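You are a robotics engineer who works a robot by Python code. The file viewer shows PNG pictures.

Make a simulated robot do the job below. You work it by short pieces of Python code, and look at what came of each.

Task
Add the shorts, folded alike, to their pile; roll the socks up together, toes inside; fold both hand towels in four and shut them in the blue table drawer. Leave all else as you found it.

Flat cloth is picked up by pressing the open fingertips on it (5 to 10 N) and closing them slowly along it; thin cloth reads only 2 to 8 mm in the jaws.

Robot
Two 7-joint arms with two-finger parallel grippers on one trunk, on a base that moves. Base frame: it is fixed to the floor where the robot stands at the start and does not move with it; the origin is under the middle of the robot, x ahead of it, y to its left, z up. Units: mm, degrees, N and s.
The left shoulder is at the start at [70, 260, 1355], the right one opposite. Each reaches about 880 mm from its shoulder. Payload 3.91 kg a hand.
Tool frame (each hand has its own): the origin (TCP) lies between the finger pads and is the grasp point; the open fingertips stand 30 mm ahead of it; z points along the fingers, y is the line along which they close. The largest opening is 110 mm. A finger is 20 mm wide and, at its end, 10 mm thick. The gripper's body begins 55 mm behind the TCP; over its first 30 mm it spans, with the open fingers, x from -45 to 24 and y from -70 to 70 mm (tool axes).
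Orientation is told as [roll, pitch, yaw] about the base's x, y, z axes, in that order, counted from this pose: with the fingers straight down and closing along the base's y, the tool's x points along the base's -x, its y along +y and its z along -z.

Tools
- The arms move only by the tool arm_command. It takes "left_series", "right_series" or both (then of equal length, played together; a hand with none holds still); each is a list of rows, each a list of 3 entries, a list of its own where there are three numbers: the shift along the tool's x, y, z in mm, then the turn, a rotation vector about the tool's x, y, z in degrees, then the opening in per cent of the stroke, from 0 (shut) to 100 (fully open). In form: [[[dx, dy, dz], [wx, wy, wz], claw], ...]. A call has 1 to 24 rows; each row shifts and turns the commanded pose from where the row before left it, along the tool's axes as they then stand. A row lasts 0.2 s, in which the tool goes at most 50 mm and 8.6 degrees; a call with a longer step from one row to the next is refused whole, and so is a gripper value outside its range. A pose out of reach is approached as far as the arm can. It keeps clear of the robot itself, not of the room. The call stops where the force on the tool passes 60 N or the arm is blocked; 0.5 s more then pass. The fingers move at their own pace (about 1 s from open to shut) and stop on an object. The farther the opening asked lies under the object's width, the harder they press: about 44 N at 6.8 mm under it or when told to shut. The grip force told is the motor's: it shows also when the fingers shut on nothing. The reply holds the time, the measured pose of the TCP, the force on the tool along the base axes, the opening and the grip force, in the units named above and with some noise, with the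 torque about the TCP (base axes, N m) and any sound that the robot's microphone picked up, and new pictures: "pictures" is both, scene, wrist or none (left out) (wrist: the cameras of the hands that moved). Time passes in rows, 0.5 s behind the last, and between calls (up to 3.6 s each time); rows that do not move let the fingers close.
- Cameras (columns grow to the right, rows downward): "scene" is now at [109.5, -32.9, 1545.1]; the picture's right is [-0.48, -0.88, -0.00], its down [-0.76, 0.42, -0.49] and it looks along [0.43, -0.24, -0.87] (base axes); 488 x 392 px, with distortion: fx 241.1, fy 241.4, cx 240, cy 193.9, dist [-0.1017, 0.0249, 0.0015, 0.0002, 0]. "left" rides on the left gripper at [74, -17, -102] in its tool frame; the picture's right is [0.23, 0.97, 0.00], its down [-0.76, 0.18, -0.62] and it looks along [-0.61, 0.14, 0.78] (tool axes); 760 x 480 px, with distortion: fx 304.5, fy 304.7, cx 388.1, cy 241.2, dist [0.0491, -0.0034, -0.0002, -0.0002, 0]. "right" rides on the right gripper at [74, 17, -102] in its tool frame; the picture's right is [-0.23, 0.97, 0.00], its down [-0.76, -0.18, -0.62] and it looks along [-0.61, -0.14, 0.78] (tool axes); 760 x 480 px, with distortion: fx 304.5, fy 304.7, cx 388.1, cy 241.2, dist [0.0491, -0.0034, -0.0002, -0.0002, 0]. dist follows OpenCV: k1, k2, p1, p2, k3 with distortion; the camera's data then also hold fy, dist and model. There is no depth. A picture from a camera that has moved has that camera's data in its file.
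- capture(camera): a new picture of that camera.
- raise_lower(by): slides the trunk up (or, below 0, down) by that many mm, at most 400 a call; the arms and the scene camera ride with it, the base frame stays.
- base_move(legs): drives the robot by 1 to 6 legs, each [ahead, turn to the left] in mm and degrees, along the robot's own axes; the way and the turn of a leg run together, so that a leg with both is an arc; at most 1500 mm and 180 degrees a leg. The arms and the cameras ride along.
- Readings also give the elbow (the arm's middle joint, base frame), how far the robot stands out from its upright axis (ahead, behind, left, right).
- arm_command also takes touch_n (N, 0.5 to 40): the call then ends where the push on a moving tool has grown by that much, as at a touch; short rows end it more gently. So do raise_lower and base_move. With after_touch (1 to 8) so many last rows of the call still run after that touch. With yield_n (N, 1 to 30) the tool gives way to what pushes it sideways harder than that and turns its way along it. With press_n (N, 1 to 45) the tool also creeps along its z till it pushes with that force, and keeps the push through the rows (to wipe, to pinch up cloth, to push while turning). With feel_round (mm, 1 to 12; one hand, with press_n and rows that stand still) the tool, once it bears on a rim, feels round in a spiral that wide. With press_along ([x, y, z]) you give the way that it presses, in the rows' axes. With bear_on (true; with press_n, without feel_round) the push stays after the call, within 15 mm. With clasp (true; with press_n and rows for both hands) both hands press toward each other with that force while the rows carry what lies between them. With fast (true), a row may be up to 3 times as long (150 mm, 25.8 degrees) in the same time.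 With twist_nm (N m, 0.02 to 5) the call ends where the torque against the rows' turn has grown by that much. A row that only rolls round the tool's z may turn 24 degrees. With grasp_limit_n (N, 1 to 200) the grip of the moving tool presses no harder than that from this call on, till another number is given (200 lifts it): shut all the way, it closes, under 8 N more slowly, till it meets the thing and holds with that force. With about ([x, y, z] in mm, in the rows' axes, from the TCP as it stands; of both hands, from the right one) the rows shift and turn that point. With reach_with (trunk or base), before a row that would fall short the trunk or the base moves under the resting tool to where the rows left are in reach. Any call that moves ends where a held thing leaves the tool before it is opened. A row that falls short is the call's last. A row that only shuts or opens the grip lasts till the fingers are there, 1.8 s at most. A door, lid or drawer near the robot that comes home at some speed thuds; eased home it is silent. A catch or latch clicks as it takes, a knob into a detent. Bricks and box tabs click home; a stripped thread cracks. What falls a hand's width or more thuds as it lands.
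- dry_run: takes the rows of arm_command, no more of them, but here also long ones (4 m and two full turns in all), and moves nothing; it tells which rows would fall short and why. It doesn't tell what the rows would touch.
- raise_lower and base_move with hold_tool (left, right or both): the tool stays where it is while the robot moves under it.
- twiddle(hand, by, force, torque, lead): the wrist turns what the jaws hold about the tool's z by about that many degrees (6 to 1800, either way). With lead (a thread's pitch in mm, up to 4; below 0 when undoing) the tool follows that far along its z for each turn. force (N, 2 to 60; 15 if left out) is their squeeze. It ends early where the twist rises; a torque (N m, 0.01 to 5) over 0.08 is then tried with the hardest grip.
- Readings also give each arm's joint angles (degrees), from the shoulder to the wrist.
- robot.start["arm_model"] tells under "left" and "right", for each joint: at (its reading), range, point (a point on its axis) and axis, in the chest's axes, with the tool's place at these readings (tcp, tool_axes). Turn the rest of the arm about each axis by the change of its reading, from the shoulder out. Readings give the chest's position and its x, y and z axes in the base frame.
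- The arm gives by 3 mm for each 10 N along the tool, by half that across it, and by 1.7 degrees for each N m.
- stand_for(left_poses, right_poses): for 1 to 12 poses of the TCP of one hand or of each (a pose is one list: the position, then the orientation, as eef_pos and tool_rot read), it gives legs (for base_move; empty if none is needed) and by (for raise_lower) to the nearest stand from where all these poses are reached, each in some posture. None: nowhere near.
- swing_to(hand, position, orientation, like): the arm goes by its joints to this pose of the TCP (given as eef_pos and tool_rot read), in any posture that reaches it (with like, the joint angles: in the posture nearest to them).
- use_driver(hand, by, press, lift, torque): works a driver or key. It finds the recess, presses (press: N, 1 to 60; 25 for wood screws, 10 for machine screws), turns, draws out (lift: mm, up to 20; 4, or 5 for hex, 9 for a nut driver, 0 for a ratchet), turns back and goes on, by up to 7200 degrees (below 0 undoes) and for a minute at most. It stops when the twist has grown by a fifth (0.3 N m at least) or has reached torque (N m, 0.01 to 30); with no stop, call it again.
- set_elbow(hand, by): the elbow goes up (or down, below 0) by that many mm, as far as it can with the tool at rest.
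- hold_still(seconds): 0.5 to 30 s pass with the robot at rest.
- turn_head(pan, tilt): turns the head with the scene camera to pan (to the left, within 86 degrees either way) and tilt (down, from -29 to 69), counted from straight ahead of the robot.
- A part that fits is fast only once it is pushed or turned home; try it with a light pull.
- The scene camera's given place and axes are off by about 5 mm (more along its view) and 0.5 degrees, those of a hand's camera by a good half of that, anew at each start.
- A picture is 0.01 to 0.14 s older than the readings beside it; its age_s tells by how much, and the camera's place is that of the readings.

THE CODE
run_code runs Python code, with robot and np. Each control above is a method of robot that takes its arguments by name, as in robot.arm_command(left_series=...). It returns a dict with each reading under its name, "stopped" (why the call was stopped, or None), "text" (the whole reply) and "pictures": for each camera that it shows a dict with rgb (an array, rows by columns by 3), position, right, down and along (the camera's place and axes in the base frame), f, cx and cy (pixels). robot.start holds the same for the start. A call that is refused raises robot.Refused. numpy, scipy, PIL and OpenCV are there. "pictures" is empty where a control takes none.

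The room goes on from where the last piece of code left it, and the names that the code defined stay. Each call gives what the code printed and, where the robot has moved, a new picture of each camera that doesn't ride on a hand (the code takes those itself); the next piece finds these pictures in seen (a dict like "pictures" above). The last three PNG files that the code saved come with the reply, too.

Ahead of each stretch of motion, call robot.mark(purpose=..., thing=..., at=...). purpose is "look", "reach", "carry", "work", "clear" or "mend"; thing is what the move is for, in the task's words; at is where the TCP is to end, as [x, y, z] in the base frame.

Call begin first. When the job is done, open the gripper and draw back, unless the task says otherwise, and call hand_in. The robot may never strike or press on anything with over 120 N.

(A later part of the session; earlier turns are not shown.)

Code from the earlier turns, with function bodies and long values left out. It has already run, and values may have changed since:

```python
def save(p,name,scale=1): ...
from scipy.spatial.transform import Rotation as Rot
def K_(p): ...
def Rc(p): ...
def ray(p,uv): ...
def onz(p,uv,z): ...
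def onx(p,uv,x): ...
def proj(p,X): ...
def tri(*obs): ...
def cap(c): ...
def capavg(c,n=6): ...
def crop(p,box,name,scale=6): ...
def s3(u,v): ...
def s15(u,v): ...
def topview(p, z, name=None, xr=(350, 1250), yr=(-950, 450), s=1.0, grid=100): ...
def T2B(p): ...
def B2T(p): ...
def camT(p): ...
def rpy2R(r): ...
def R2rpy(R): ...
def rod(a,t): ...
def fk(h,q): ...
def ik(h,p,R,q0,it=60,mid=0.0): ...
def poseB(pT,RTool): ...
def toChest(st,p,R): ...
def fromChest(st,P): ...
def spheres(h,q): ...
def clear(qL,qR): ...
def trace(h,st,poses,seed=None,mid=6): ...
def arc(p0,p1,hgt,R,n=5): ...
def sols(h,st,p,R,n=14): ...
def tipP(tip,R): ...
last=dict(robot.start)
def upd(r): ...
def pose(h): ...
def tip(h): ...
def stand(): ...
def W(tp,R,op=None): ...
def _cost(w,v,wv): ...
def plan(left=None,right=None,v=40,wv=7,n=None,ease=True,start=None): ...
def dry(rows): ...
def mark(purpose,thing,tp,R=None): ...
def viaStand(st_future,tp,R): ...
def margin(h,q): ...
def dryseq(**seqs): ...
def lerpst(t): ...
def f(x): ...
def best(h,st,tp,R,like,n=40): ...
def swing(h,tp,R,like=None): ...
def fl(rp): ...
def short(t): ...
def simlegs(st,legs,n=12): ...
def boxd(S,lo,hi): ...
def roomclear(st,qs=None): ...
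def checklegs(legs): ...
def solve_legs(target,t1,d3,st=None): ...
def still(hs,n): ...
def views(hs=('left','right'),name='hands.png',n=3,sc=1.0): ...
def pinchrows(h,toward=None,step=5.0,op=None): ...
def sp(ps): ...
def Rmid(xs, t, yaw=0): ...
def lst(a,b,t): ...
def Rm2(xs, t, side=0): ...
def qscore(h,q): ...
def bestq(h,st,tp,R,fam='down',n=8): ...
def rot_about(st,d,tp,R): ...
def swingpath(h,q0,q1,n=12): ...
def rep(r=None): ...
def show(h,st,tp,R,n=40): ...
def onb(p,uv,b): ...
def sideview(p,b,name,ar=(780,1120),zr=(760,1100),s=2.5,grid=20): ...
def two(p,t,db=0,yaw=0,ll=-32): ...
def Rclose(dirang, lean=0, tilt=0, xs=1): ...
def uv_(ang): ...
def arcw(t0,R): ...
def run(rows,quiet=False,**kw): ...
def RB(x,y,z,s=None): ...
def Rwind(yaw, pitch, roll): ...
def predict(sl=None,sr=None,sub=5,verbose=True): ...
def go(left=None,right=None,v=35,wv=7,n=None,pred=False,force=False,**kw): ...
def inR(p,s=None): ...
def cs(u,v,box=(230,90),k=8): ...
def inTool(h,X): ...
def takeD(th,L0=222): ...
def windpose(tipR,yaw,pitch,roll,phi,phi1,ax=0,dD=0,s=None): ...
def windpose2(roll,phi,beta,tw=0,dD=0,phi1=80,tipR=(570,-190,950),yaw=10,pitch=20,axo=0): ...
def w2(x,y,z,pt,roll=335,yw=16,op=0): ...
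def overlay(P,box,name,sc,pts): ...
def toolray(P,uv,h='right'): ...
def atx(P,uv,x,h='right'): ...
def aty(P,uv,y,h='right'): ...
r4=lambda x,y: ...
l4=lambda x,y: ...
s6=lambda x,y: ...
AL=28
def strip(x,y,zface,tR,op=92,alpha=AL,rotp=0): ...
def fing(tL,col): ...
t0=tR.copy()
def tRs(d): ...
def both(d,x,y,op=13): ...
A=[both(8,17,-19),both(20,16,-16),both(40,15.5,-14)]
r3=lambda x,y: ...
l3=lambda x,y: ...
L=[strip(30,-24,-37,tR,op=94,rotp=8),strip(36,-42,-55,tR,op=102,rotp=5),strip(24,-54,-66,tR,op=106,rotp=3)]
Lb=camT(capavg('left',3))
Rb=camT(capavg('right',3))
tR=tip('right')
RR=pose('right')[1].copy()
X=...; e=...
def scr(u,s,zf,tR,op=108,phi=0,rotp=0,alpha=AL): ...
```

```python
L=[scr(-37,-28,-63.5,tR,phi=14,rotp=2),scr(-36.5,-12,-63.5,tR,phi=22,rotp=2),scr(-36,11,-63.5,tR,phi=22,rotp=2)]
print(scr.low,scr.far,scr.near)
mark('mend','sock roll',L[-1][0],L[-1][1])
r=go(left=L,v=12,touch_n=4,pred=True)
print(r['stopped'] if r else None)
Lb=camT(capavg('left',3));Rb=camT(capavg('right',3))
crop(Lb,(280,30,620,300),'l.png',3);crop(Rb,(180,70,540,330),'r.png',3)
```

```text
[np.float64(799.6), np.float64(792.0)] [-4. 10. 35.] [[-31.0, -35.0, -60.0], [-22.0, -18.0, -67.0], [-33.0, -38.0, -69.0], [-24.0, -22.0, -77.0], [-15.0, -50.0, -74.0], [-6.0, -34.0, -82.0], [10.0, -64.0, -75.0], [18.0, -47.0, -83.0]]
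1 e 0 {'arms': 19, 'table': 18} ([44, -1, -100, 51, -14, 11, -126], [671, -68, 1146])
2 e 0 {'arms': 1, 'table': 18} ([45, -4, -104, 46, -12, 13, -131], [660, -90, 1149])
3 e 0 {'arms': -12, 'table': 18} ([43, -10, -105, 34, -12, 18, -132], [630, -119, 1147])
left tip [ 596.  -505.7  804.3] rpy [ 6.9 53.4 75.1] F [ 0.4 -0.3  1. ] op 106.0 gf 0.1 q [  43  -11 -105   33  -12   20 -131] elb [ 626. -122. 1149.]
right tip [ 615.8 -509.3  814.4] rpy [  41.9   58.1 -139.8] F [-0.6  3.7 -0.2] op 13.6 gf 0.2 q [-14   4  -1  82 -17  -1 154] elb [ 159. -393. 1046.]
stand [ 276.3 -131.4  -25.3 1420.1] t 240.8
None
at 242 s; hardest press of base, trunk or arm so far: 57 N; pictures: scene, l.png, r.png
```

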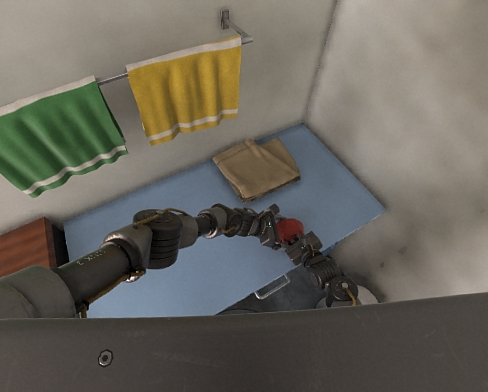

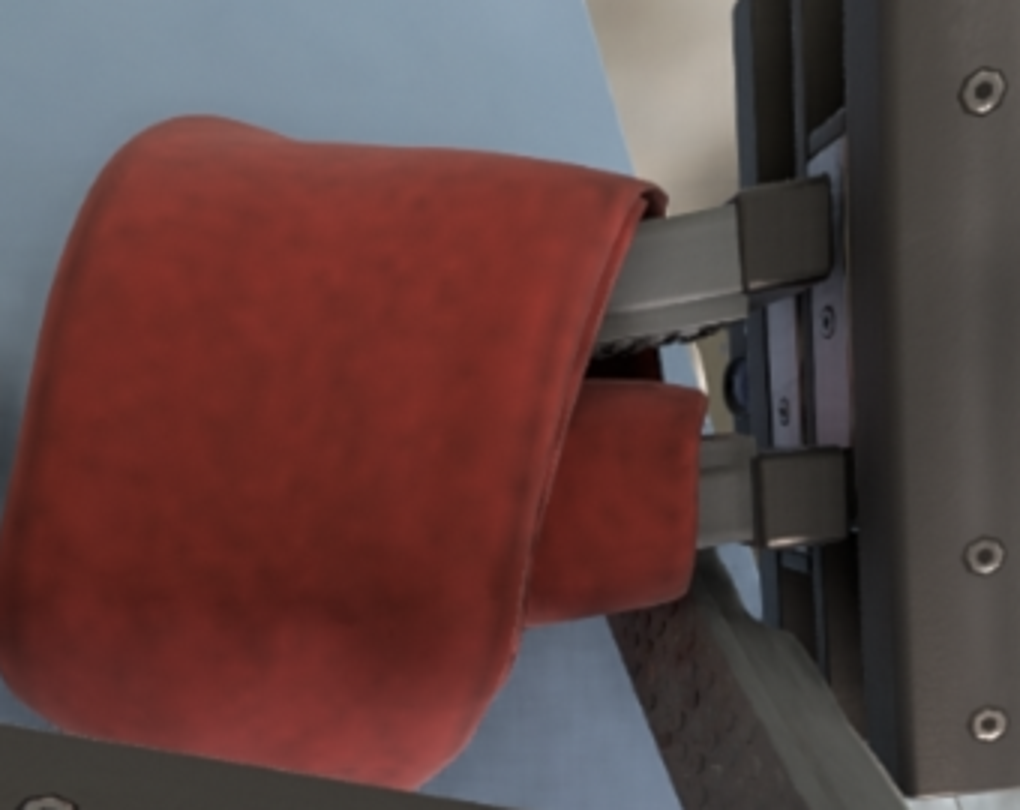

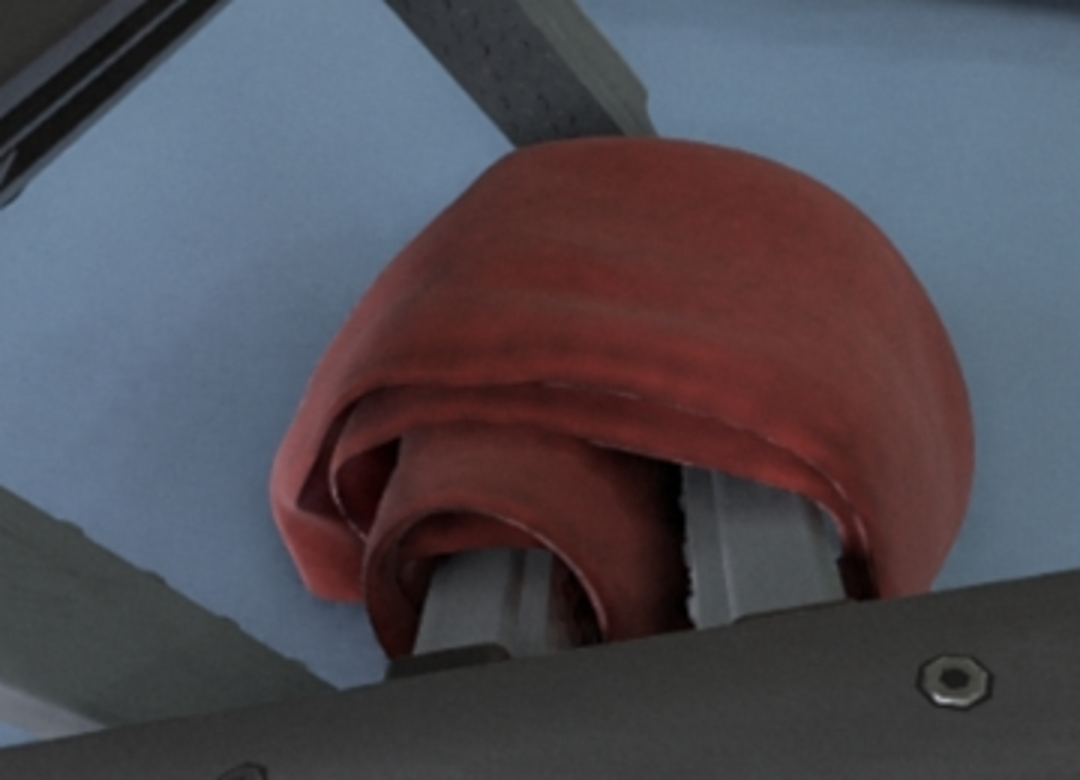

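```python
t0=tip('right').copy()
def tRs(d): return t0-RR[:,2]*d+np.array([0,0,-7.*d/70])
def both(d,u,s=11):
    l=scr(u,s,-63.5+d,tRs(d),op=106,phi=22,rotp=2+4*d/70);print(scr.low)
    return l,W(tRs(d),RR,13)
A=[both(6,-34.5),both(16,-33.5),both(32,-33.3)]
mark('mend','sock roll',A[-1][1][0],RR)
r=go(left=[a[0] for a in A],right=[a[1] for a in A],v=6)
Lb=camT(capavg('left',3));Rb=camT(capavg('right',3))
crop(Lb,(240,30,620,320),'l.png',3);crop(Rb,(180,70,540,330),'r.png',3)
```

```text
[np.float64(799.8), np.float64(793.1)]
[np.float64(799.5), np.float64(793.9)]
[np.float64(798.1), np.float64(794.2)]
left tip [ 595.2 -506.4  803.5] rpy [ 3.  53.1 71.9] F [-2.2  1.1  0.3] op 106.4 gf 1.5 q [  43  -10 -105   35  -11   16 -132] elb [ 629. -119. 1147.]
right tip [ 587.  -506.3  823.4] rpy [  42.    58.1 -139.8] F [1.8 2.7 0.2] op 13.3 gf 0.0 q [-18   6  -2  87 -16  -1 156] elb [ 129. -391. 1053.]
stand [ 276.3 -131.4  -25.3 1419.7] t 244.6
at 245 s; hardest press of base, trunk or arm so far: 57 N; pictures: scene, l.png, r.png
```

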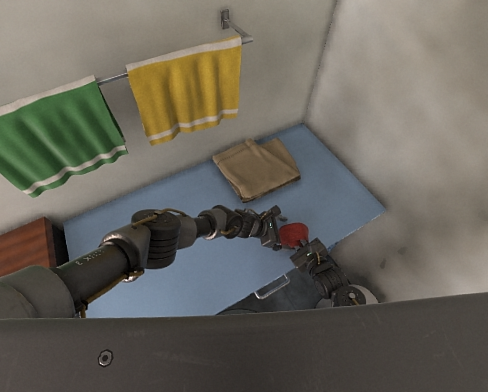

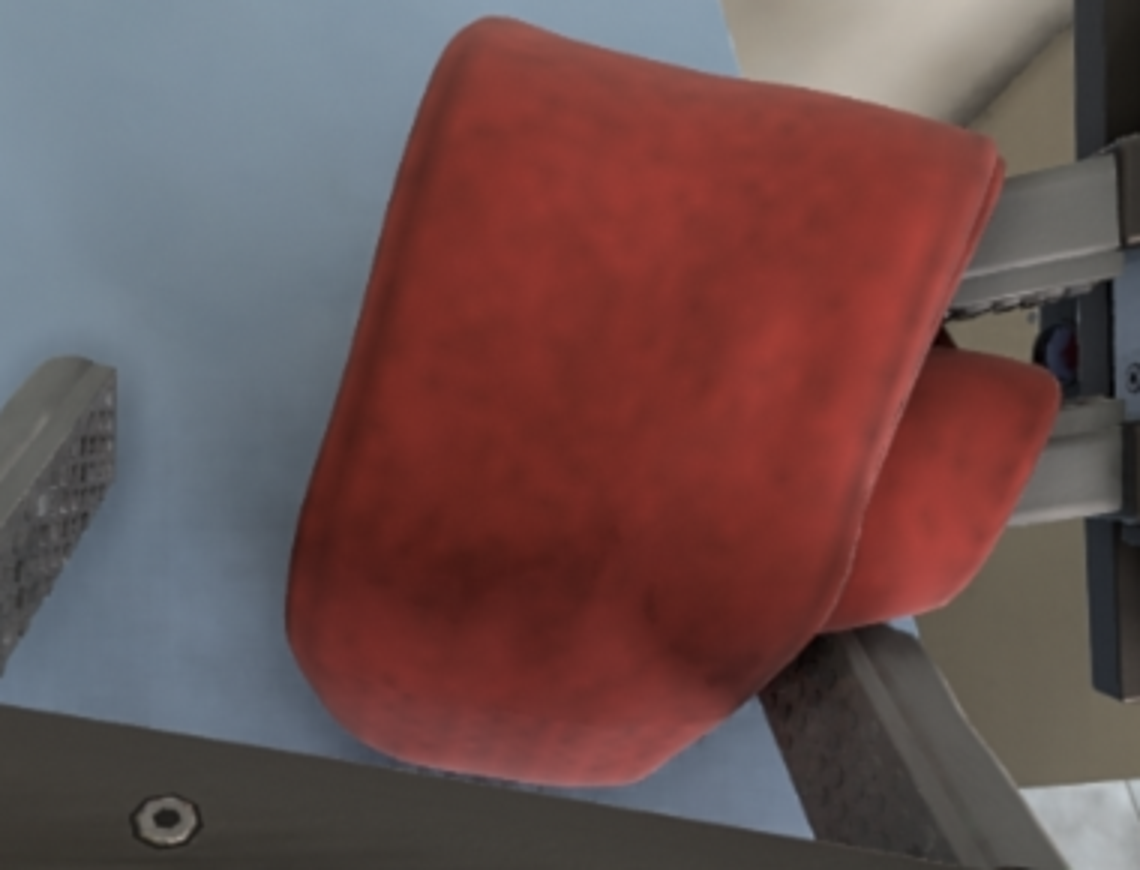

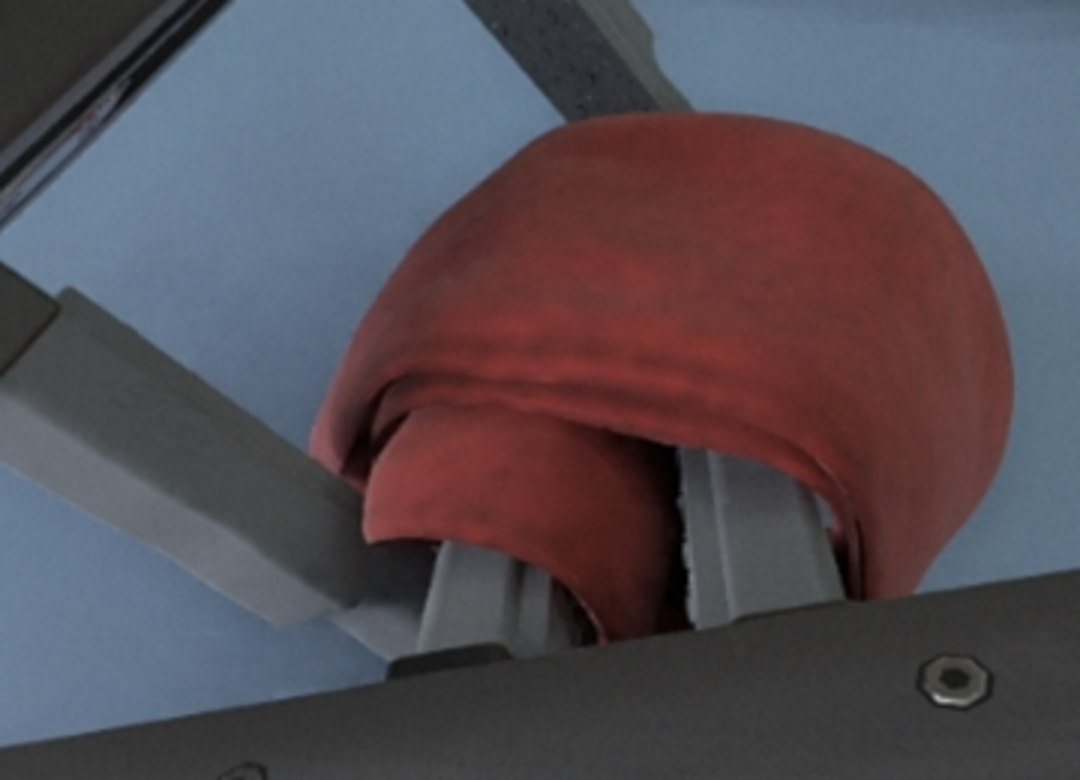

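```python
t1=tip('right').copy()
w=W(t1+RR[:,1]*4.5,RR,22)
mark('mend','sock roll',w[0],RR)
r=go(right=w,n=4)
Lb=camT(capavg('left',3));Rb=camT(capavg('right',3))
crop(Lb,(240,30,660,320),'l.png',3);crop(Rb,(180,70,560,330),'r.png',3)
print(last['left_force'] if 'left_force' in last else [k for k in last if 'left' in k])
```

```text
left tip [ 596.3 -506.5  803.7] rpy [ 2.9 53.1 71.9] F [-1.3  0.1 -0.5] op 106.4 gf 0.4 q [  43  -10 -105   35  -11   16 -132] elb [ 629. -119. 1147.]
right tip [ 587.  -510.   824.7] rpy [  41.9   58.2 -139.5] F [0.8 3.8 0.8] op 20.3 gf 0.0 q [-18   6  -2  87 -17  -1 157] elb [ 128. -395. 1053.]
stand [ 276.3 -131.4  -25.3 1419.8] t 245.7
['left_eef_pos', 'left_tool_rot', 'left_wrist_force', 'left_moment', 'left_opening', 'left_grasp_force', 'left_joint angles', 'left_elbow', 'trunk travel left (down, up)', "left joints allow a turn about the tool's z of", 'left_mean force', 'left hand out of reach, approached as far as the arm can']
at 246 s; hardest press of base, trunk or arm so far: 57 N; pictures: scene, l.png, r.png
```

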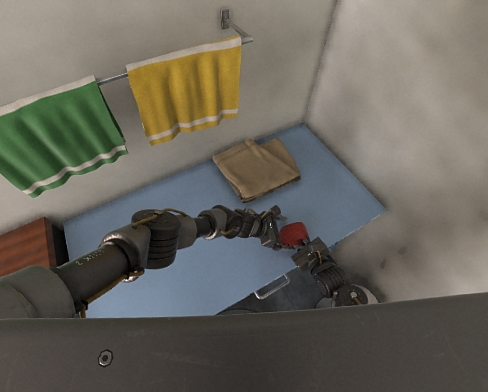

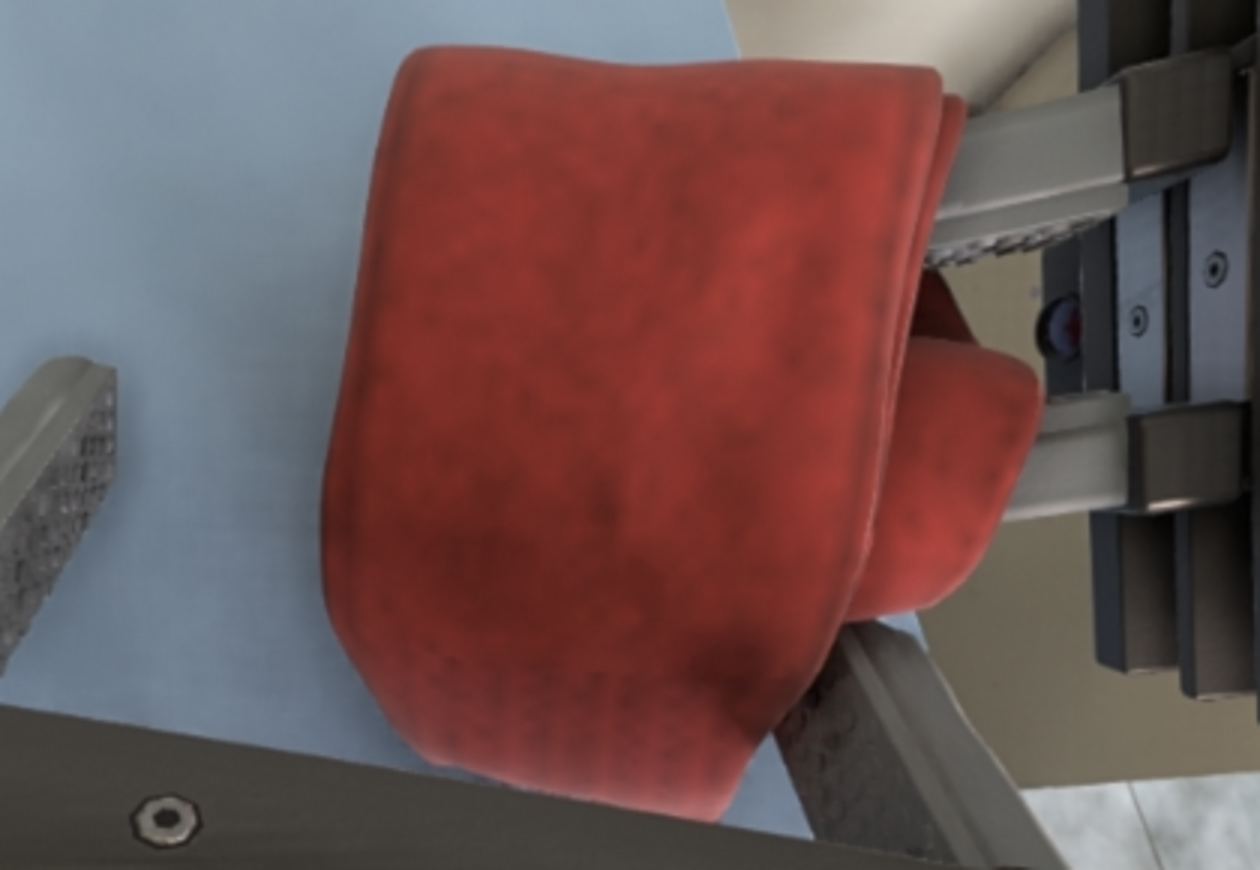

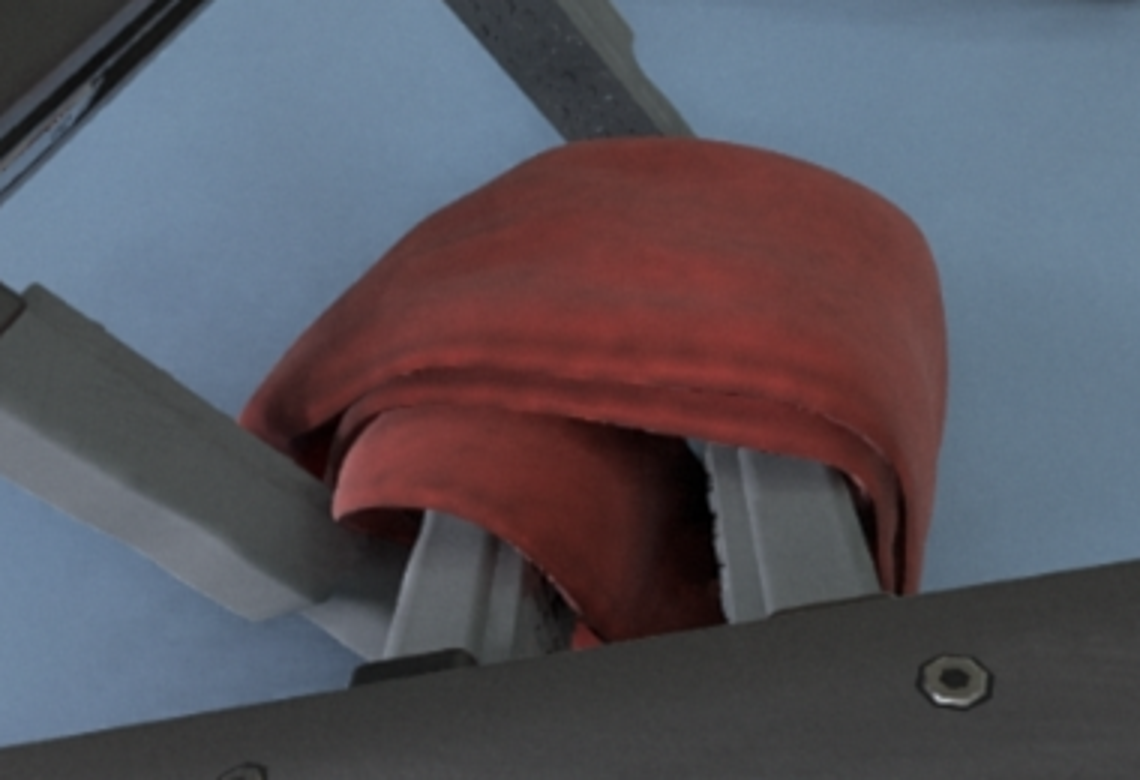

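```python
S=camT(capavg('scene',10));Lb=camT(capavg('left',6));Rb=camT(capavg('right',6))
t=tip('right');R=pose('right')[1]
pts=[(t-k*R[:,2],'yellow') for k in (-20,0,20,40,60,85)]
overlay(S,(240,190,340,280),'s.png',10,pts)
def gam(P,g=0.7):
    Q=dict(P);Q['rgb']=(255*(P['rgb']/255.)**g).astype(np.uint8);return Q
overlay(gam(Lb),(200,0,700,380),'l.png',3,pts)
overlay(gam(Rb),(180,60,560,320),'r.png',3,pts)
```

```text
at 246 s; hardest press of base, trunk or arm so far: 57 N; pictures: s.png, l.png, r.png
```

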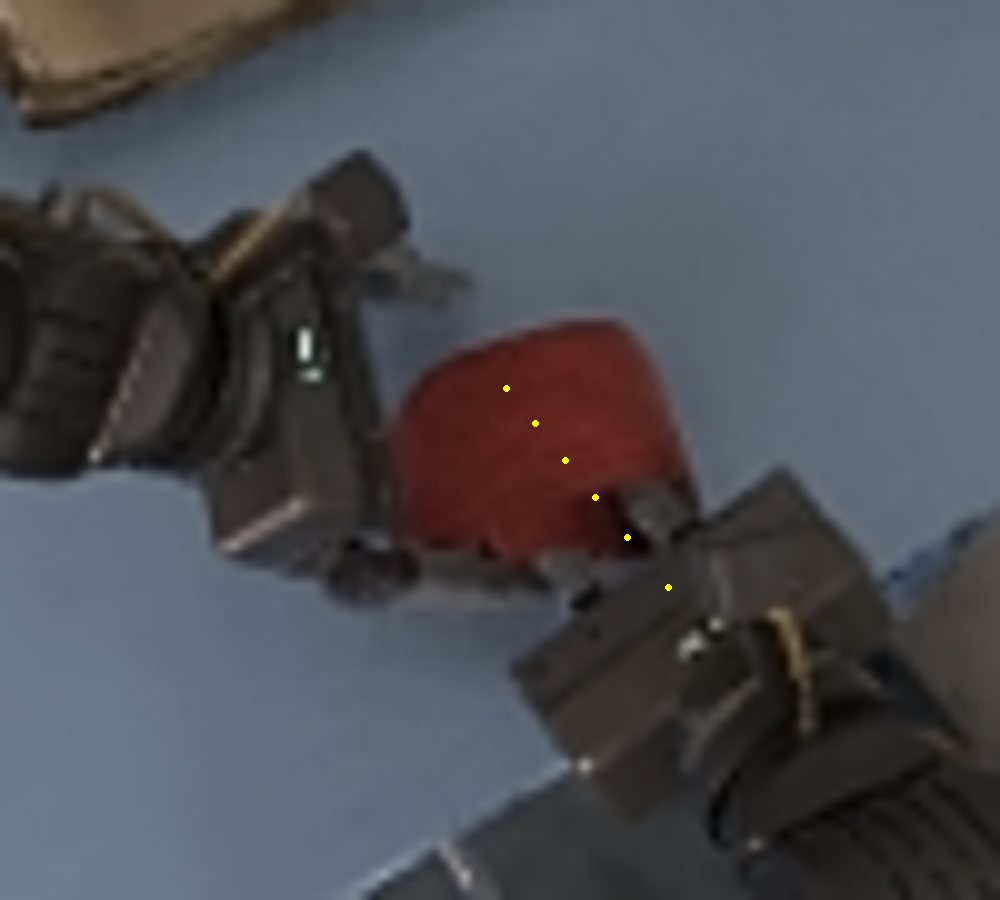

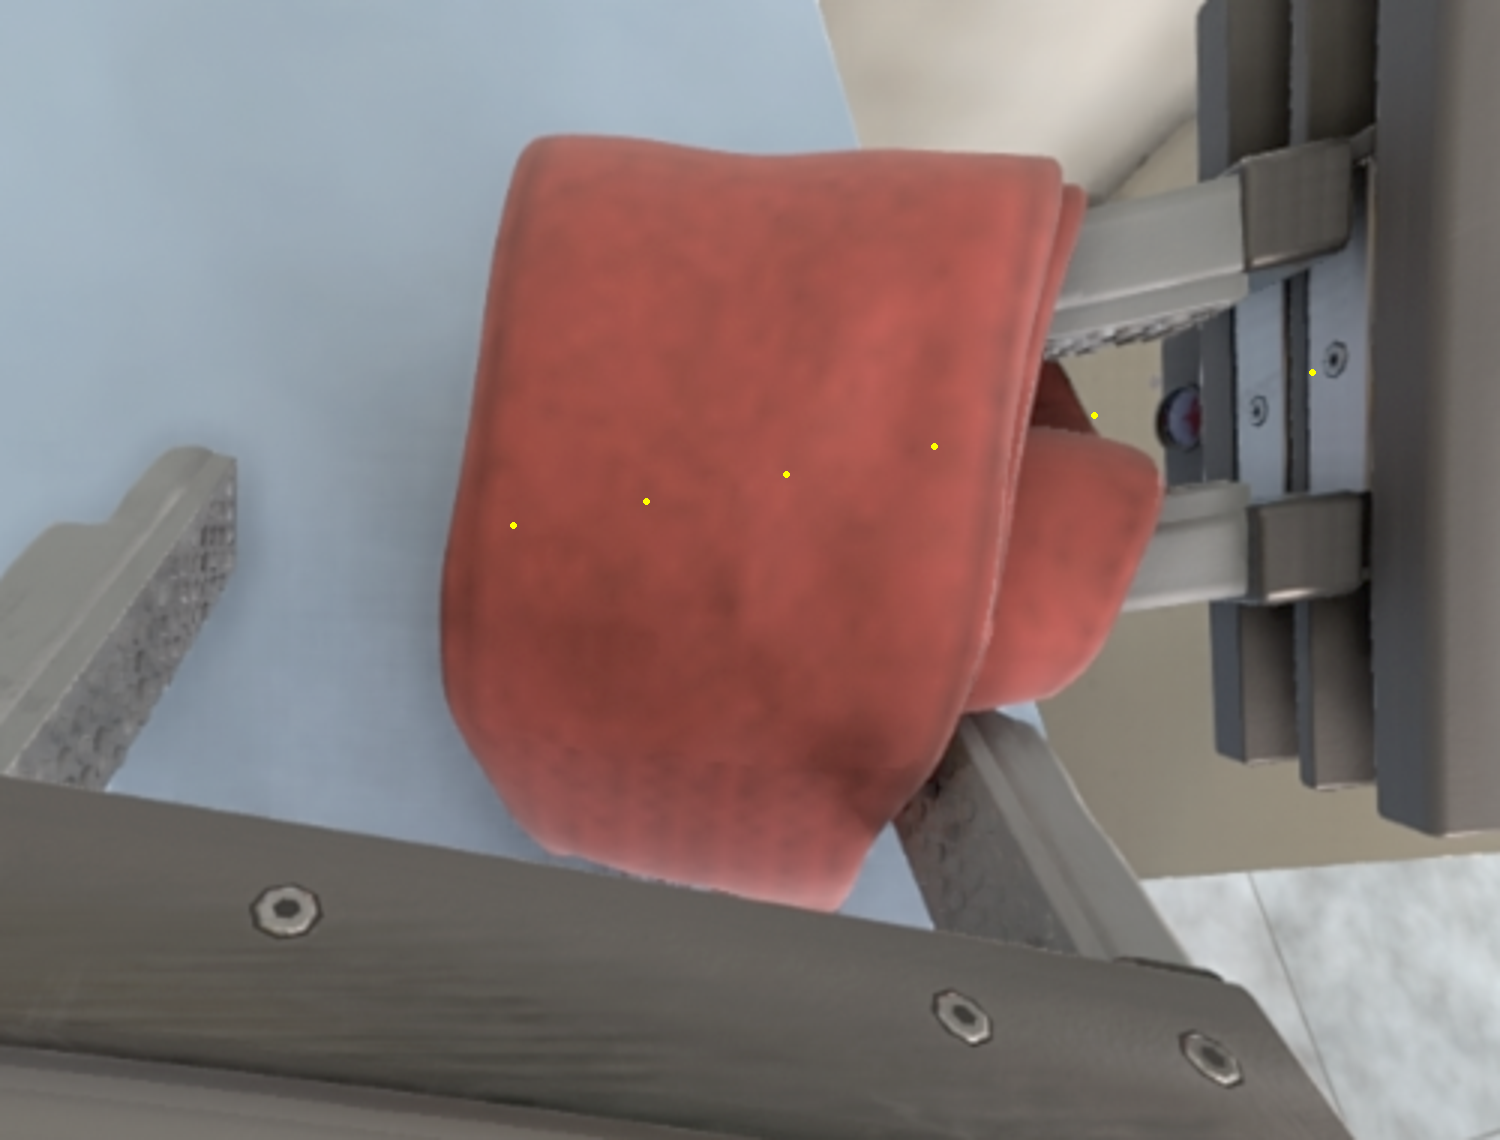

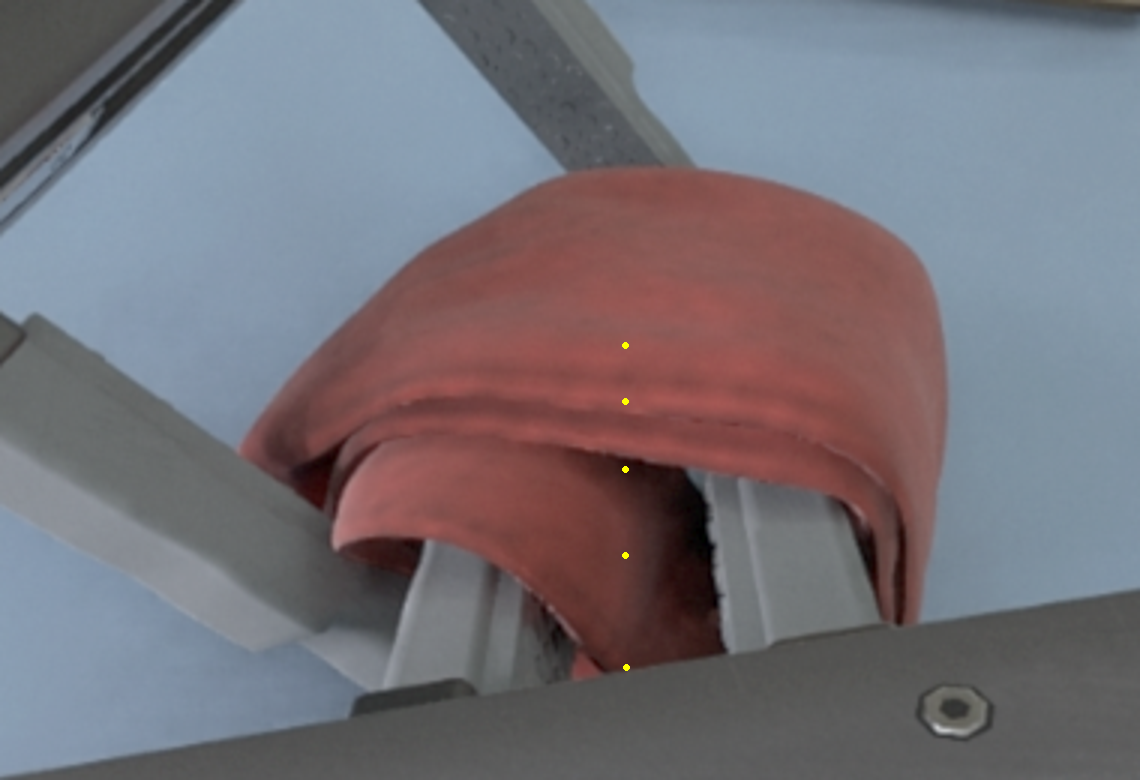

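```python
tR=tip('right');RR=pose('right')[1].copy()
X,e=tri((Rb,(180+560/3,60+600/3)),(Lb,(200+1160/3,480/3)));print((RR.T@(X-tR)).round(1),e)
def scrxy(x,y,zf,tR,alpha=35,**k):
    ca,sa=np.cos(np.radians(alpha)),np.sin(np.radians(alpha))
    return scr(sa*x+ca*y,-ca*x+sa*y,zf,tR,alpha=alpha,**k)
L=[scr(-41,4,-50,tR,op=108,phi=18,rotp=4),scr(-43,-12,-63,tR,op=110,phi=12,rotp=4),scrxy(20,-46,-68,tR,alpha=31,op=110,phi=6,rotp=4),scrxy(40,-24,-69,tR,op=110,phi=0,rotp=3)]
print(scr.low,scr.far,scr.near)
mark('mend','sock roll',L[-1][0],L[-1][1])
r=go(left=L,v=16,pred=True)
Lb=camT(capavg('left',4));Rb=camT(capavg('right',4))
t=tip('right');R=pose('right')[1]
wI=scrxy(5.75,6.2,-69,tR,op=110,phi=0,rotp=3)
RL=wI[1];sg=np.sign(RL[:,1]@-R[:,2])
def fing(tL,col): return [(tL+RL[:,1]*sg*(55+k)+RL[:,0]*j,col) for k in(0,10) for j in(-10,10)]
pts=fing(tip('left'),'yellow')+fing(wI[0],'cyan')
overlay(gam(Lb),(220,0,620,300),'l.png',3,pts);overlay(gam(Rb),(180,60,560,320),'r.png',3,pts)
```

```text
[ 12.4  -6.9 -61.3] [2.9, 2.9]
[np.float64(869.4), np.float64(828.9)] [ 45. -22.  41.] [[34.0, -32.0, -69.0], [46.0, -16.0, -69.0], [34.0, -32.0, -79.0], [45.0, -16.0, -79.0], [52.0, -45.0, -84.0], [63.0, -29.0, -85.0], [74.0, -61.0, -86.0], [86.0, -45.0, -87.0]]
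1 e 0 {'arms': -2, 'table': 19} ([43, -6, -103, 45, -11, 9, -130], [643, -96, 1140])
2 e 0 {'arms': 0, 'table': 24} ([42, -2, -101, 54, -12, 4, -126], [658, -69, 1135])
3 e 0 {'arms': 14, 'table': 28} ([41, 4, -97, 64, -11, 1, -122], [673, -33, 1132])
4 e 0 {'arms': 30, 'table': 28} ([40, 5, -94, 65, -11, 3, -117], [672, -27, 1129])
left tip [ 590.2 -472.5  858.2] rpy [ 34.7  52.4 112.9] F [ 0.1 -0.4  0.7] op 109.9 gf 0.0 q [  39    5  -92   64  -12    3 -119] elb [ 666.  -25. 1126.]
right tip [ 586.9 -510.6  825.4] rpy [  41.9   58.1 -139.5] F [-0.8  3.9  0. ] op 20.3 gf 0.0 q [-18   6  -2  87 -17  -1 157] elb [ 128. -395. 1054.]
stand [ 276.3 -131.4  -25.3 1420.4] t 248.2
at 248 s; hardest press of base, trunk or arm so far: 57 N; pictures: scene, l.png, r.png
```

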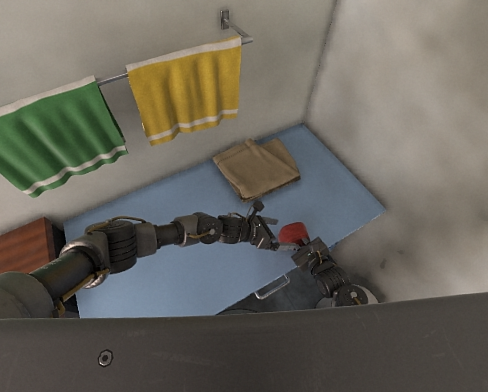

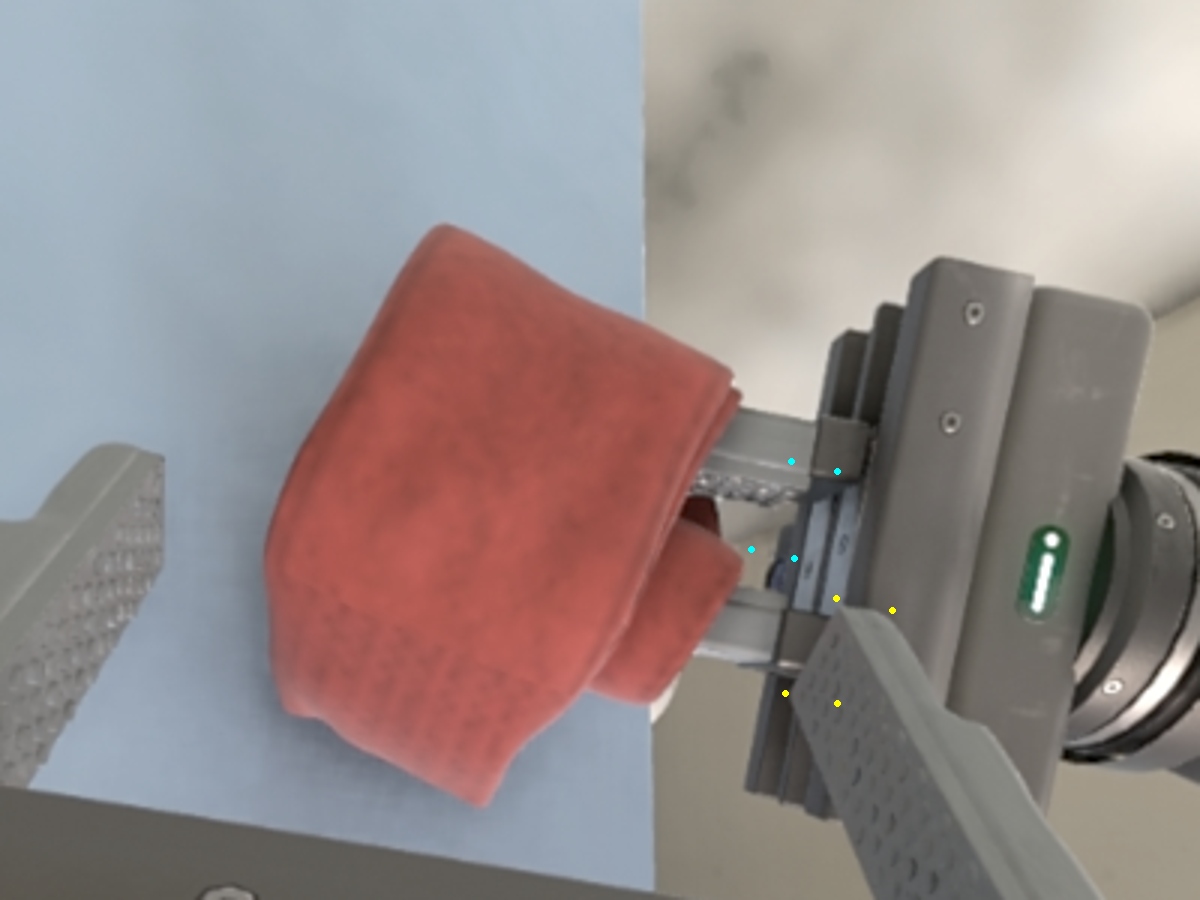

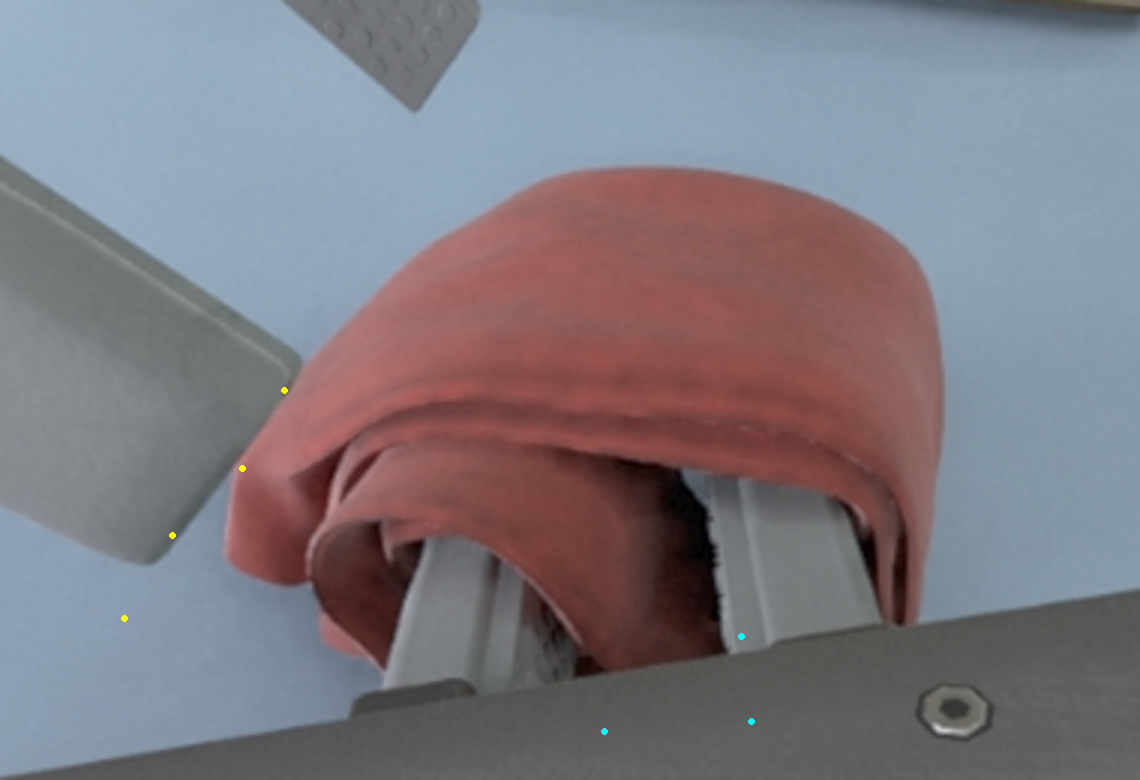

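```python
L=[scrxy(24,-7,-68,tR,op=110,rotp=3),scrxy(6.5,5.5,-67.5,tR,op=110,rotp=3)]
print(scr.low,scr.far,scr.near)
mark('mend','sock roll',L[-1][0],L[-1][1])
r=go(left=L,v=10,touch_n=3)
print(r['stopped'] if r else None)
Lb=camT(capavg('left',4));Rb=camT(capavg('right',4))
overlay(gam(Lb),(220,20,660,340),'l.png',3,[]);overlay(gam(Rb),(180,60,560,320),'r.png',3,[])
```

```text
[np.float64(850.7), np.float64(810.2)] [12.  8. 42.] [[1.0, -3.0, -67.0], [12.0, 14.0, -68.0], [0.0, -3.0, -77.0], [12.0, 13.0, -78.0], [18.0, -16.0, -83.0], [30.0, 1.0, -84.0], [41.0, -32.0, -84.0], [52.0, -15.0, -85.0]]
left tip [ 579.4 -512.2  840.1] rpy [ 34.1  52.2 112.3] F [1.  0.3 1.2] op 109.9 gf 0.1 q [  39   -4  -92   50  -12    8 -119] elb [ 637.  -77. 1128.]
right tip [ 586.6 -511.   825.4] rpy [  41.9   58.1 -139.6] F [-1.4  3.3 -0.5] op 20.3 gf 0.1 q [-18   6  -2  87 -17  -1 157] elb [ 128. -395. 1054.]
stand [ 276.3 -131.4  -25.3 1420.4] t 250.3
None
at 251 s; hardest press of base, trunk or arm so far: 57 N; pictures: scene, l.png, r.png
```

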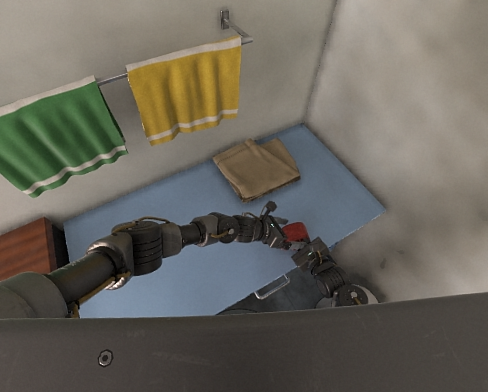

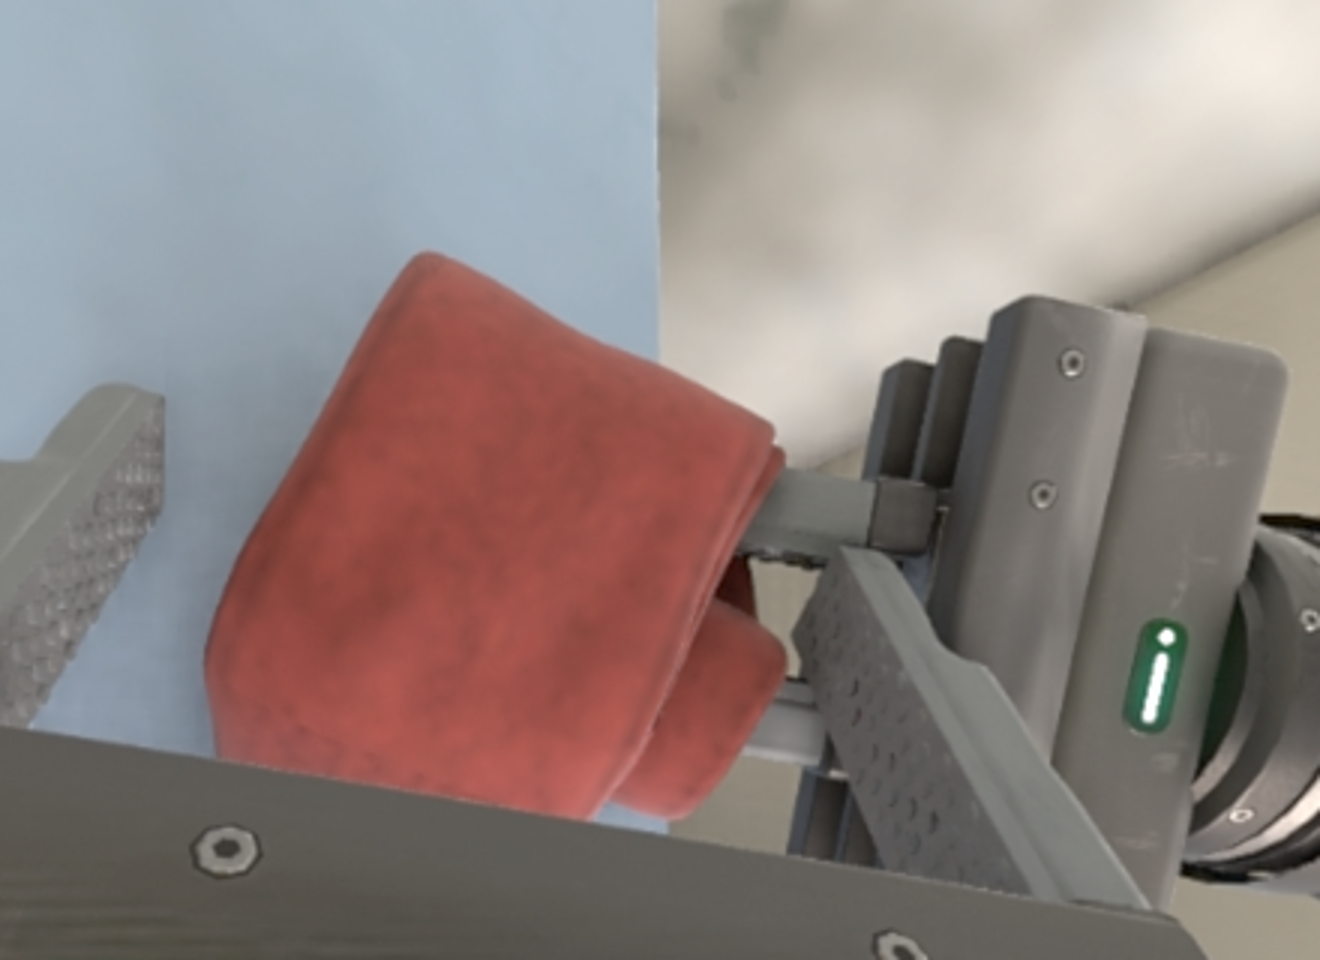

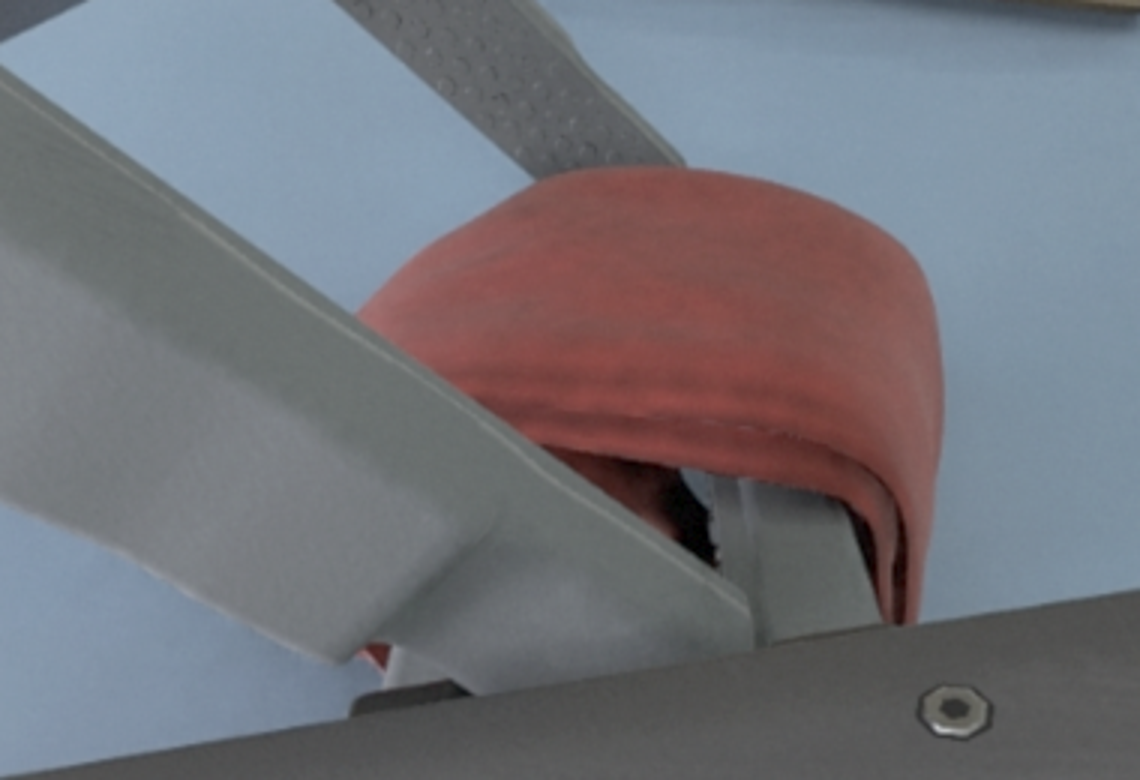

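```python
L=[scrxy(7,5.2,-55,tR,op=110,rotp=5),scrxy(7.3,5.2,-31,tR,op=110,rotp=10)]
print(scr.low,scr.far,scr.near)
mark('mend','sock roll',L[-1][0],L[-1][1])
r=go(left=L,v=6)
Lb=camT(capavg('left',4));Rb=camT(capavg('right',4))
overlay(gam(Lb),(220,20,660,340),'l.png',3,[]);overlay(gam(Rb),(180,60,560,320),'r.png',3,[])
```

```text
[np.float64(836.7), np.float64(810.0)] [25. 13. 77.] [[2.0, -3.0, -30.0], [13.0, 13.0, -32.0], [0.0, -4.0, -39.0], [11.0, 13.0, -42.0], [17.0, -17.0, -46.0], [28.0, -0.0, -49.0], [40.0, -33.0, -50.0], [51.0, -17.0, -53.0]]
left tip [ 614.2 -515.3  832.5] rpy [ 23.1  55.3 102.9] F [-0.6  0.1  2.6] op 109.9 gf 0.1 q [  41   -5  -94   45   -9   10 -124] elb [ 639.  -87. 1135.]
right tip [ 587.1 -510.8  824.9] rpy [  41.9   58.1 -139.6] F [ 0.6  3.3 -2.2] op 20.3 gf 0.3 q [-18   6  -2  87 -17  -1 157] elb [ 128. -395. 1053.]
stand [ 276.3 -131.4  -25.3 1420.4] t 252.2
at 254 s; hardest press of base, trunk or arm so far: 57 N; pictures: scene, l.png, r.png
```

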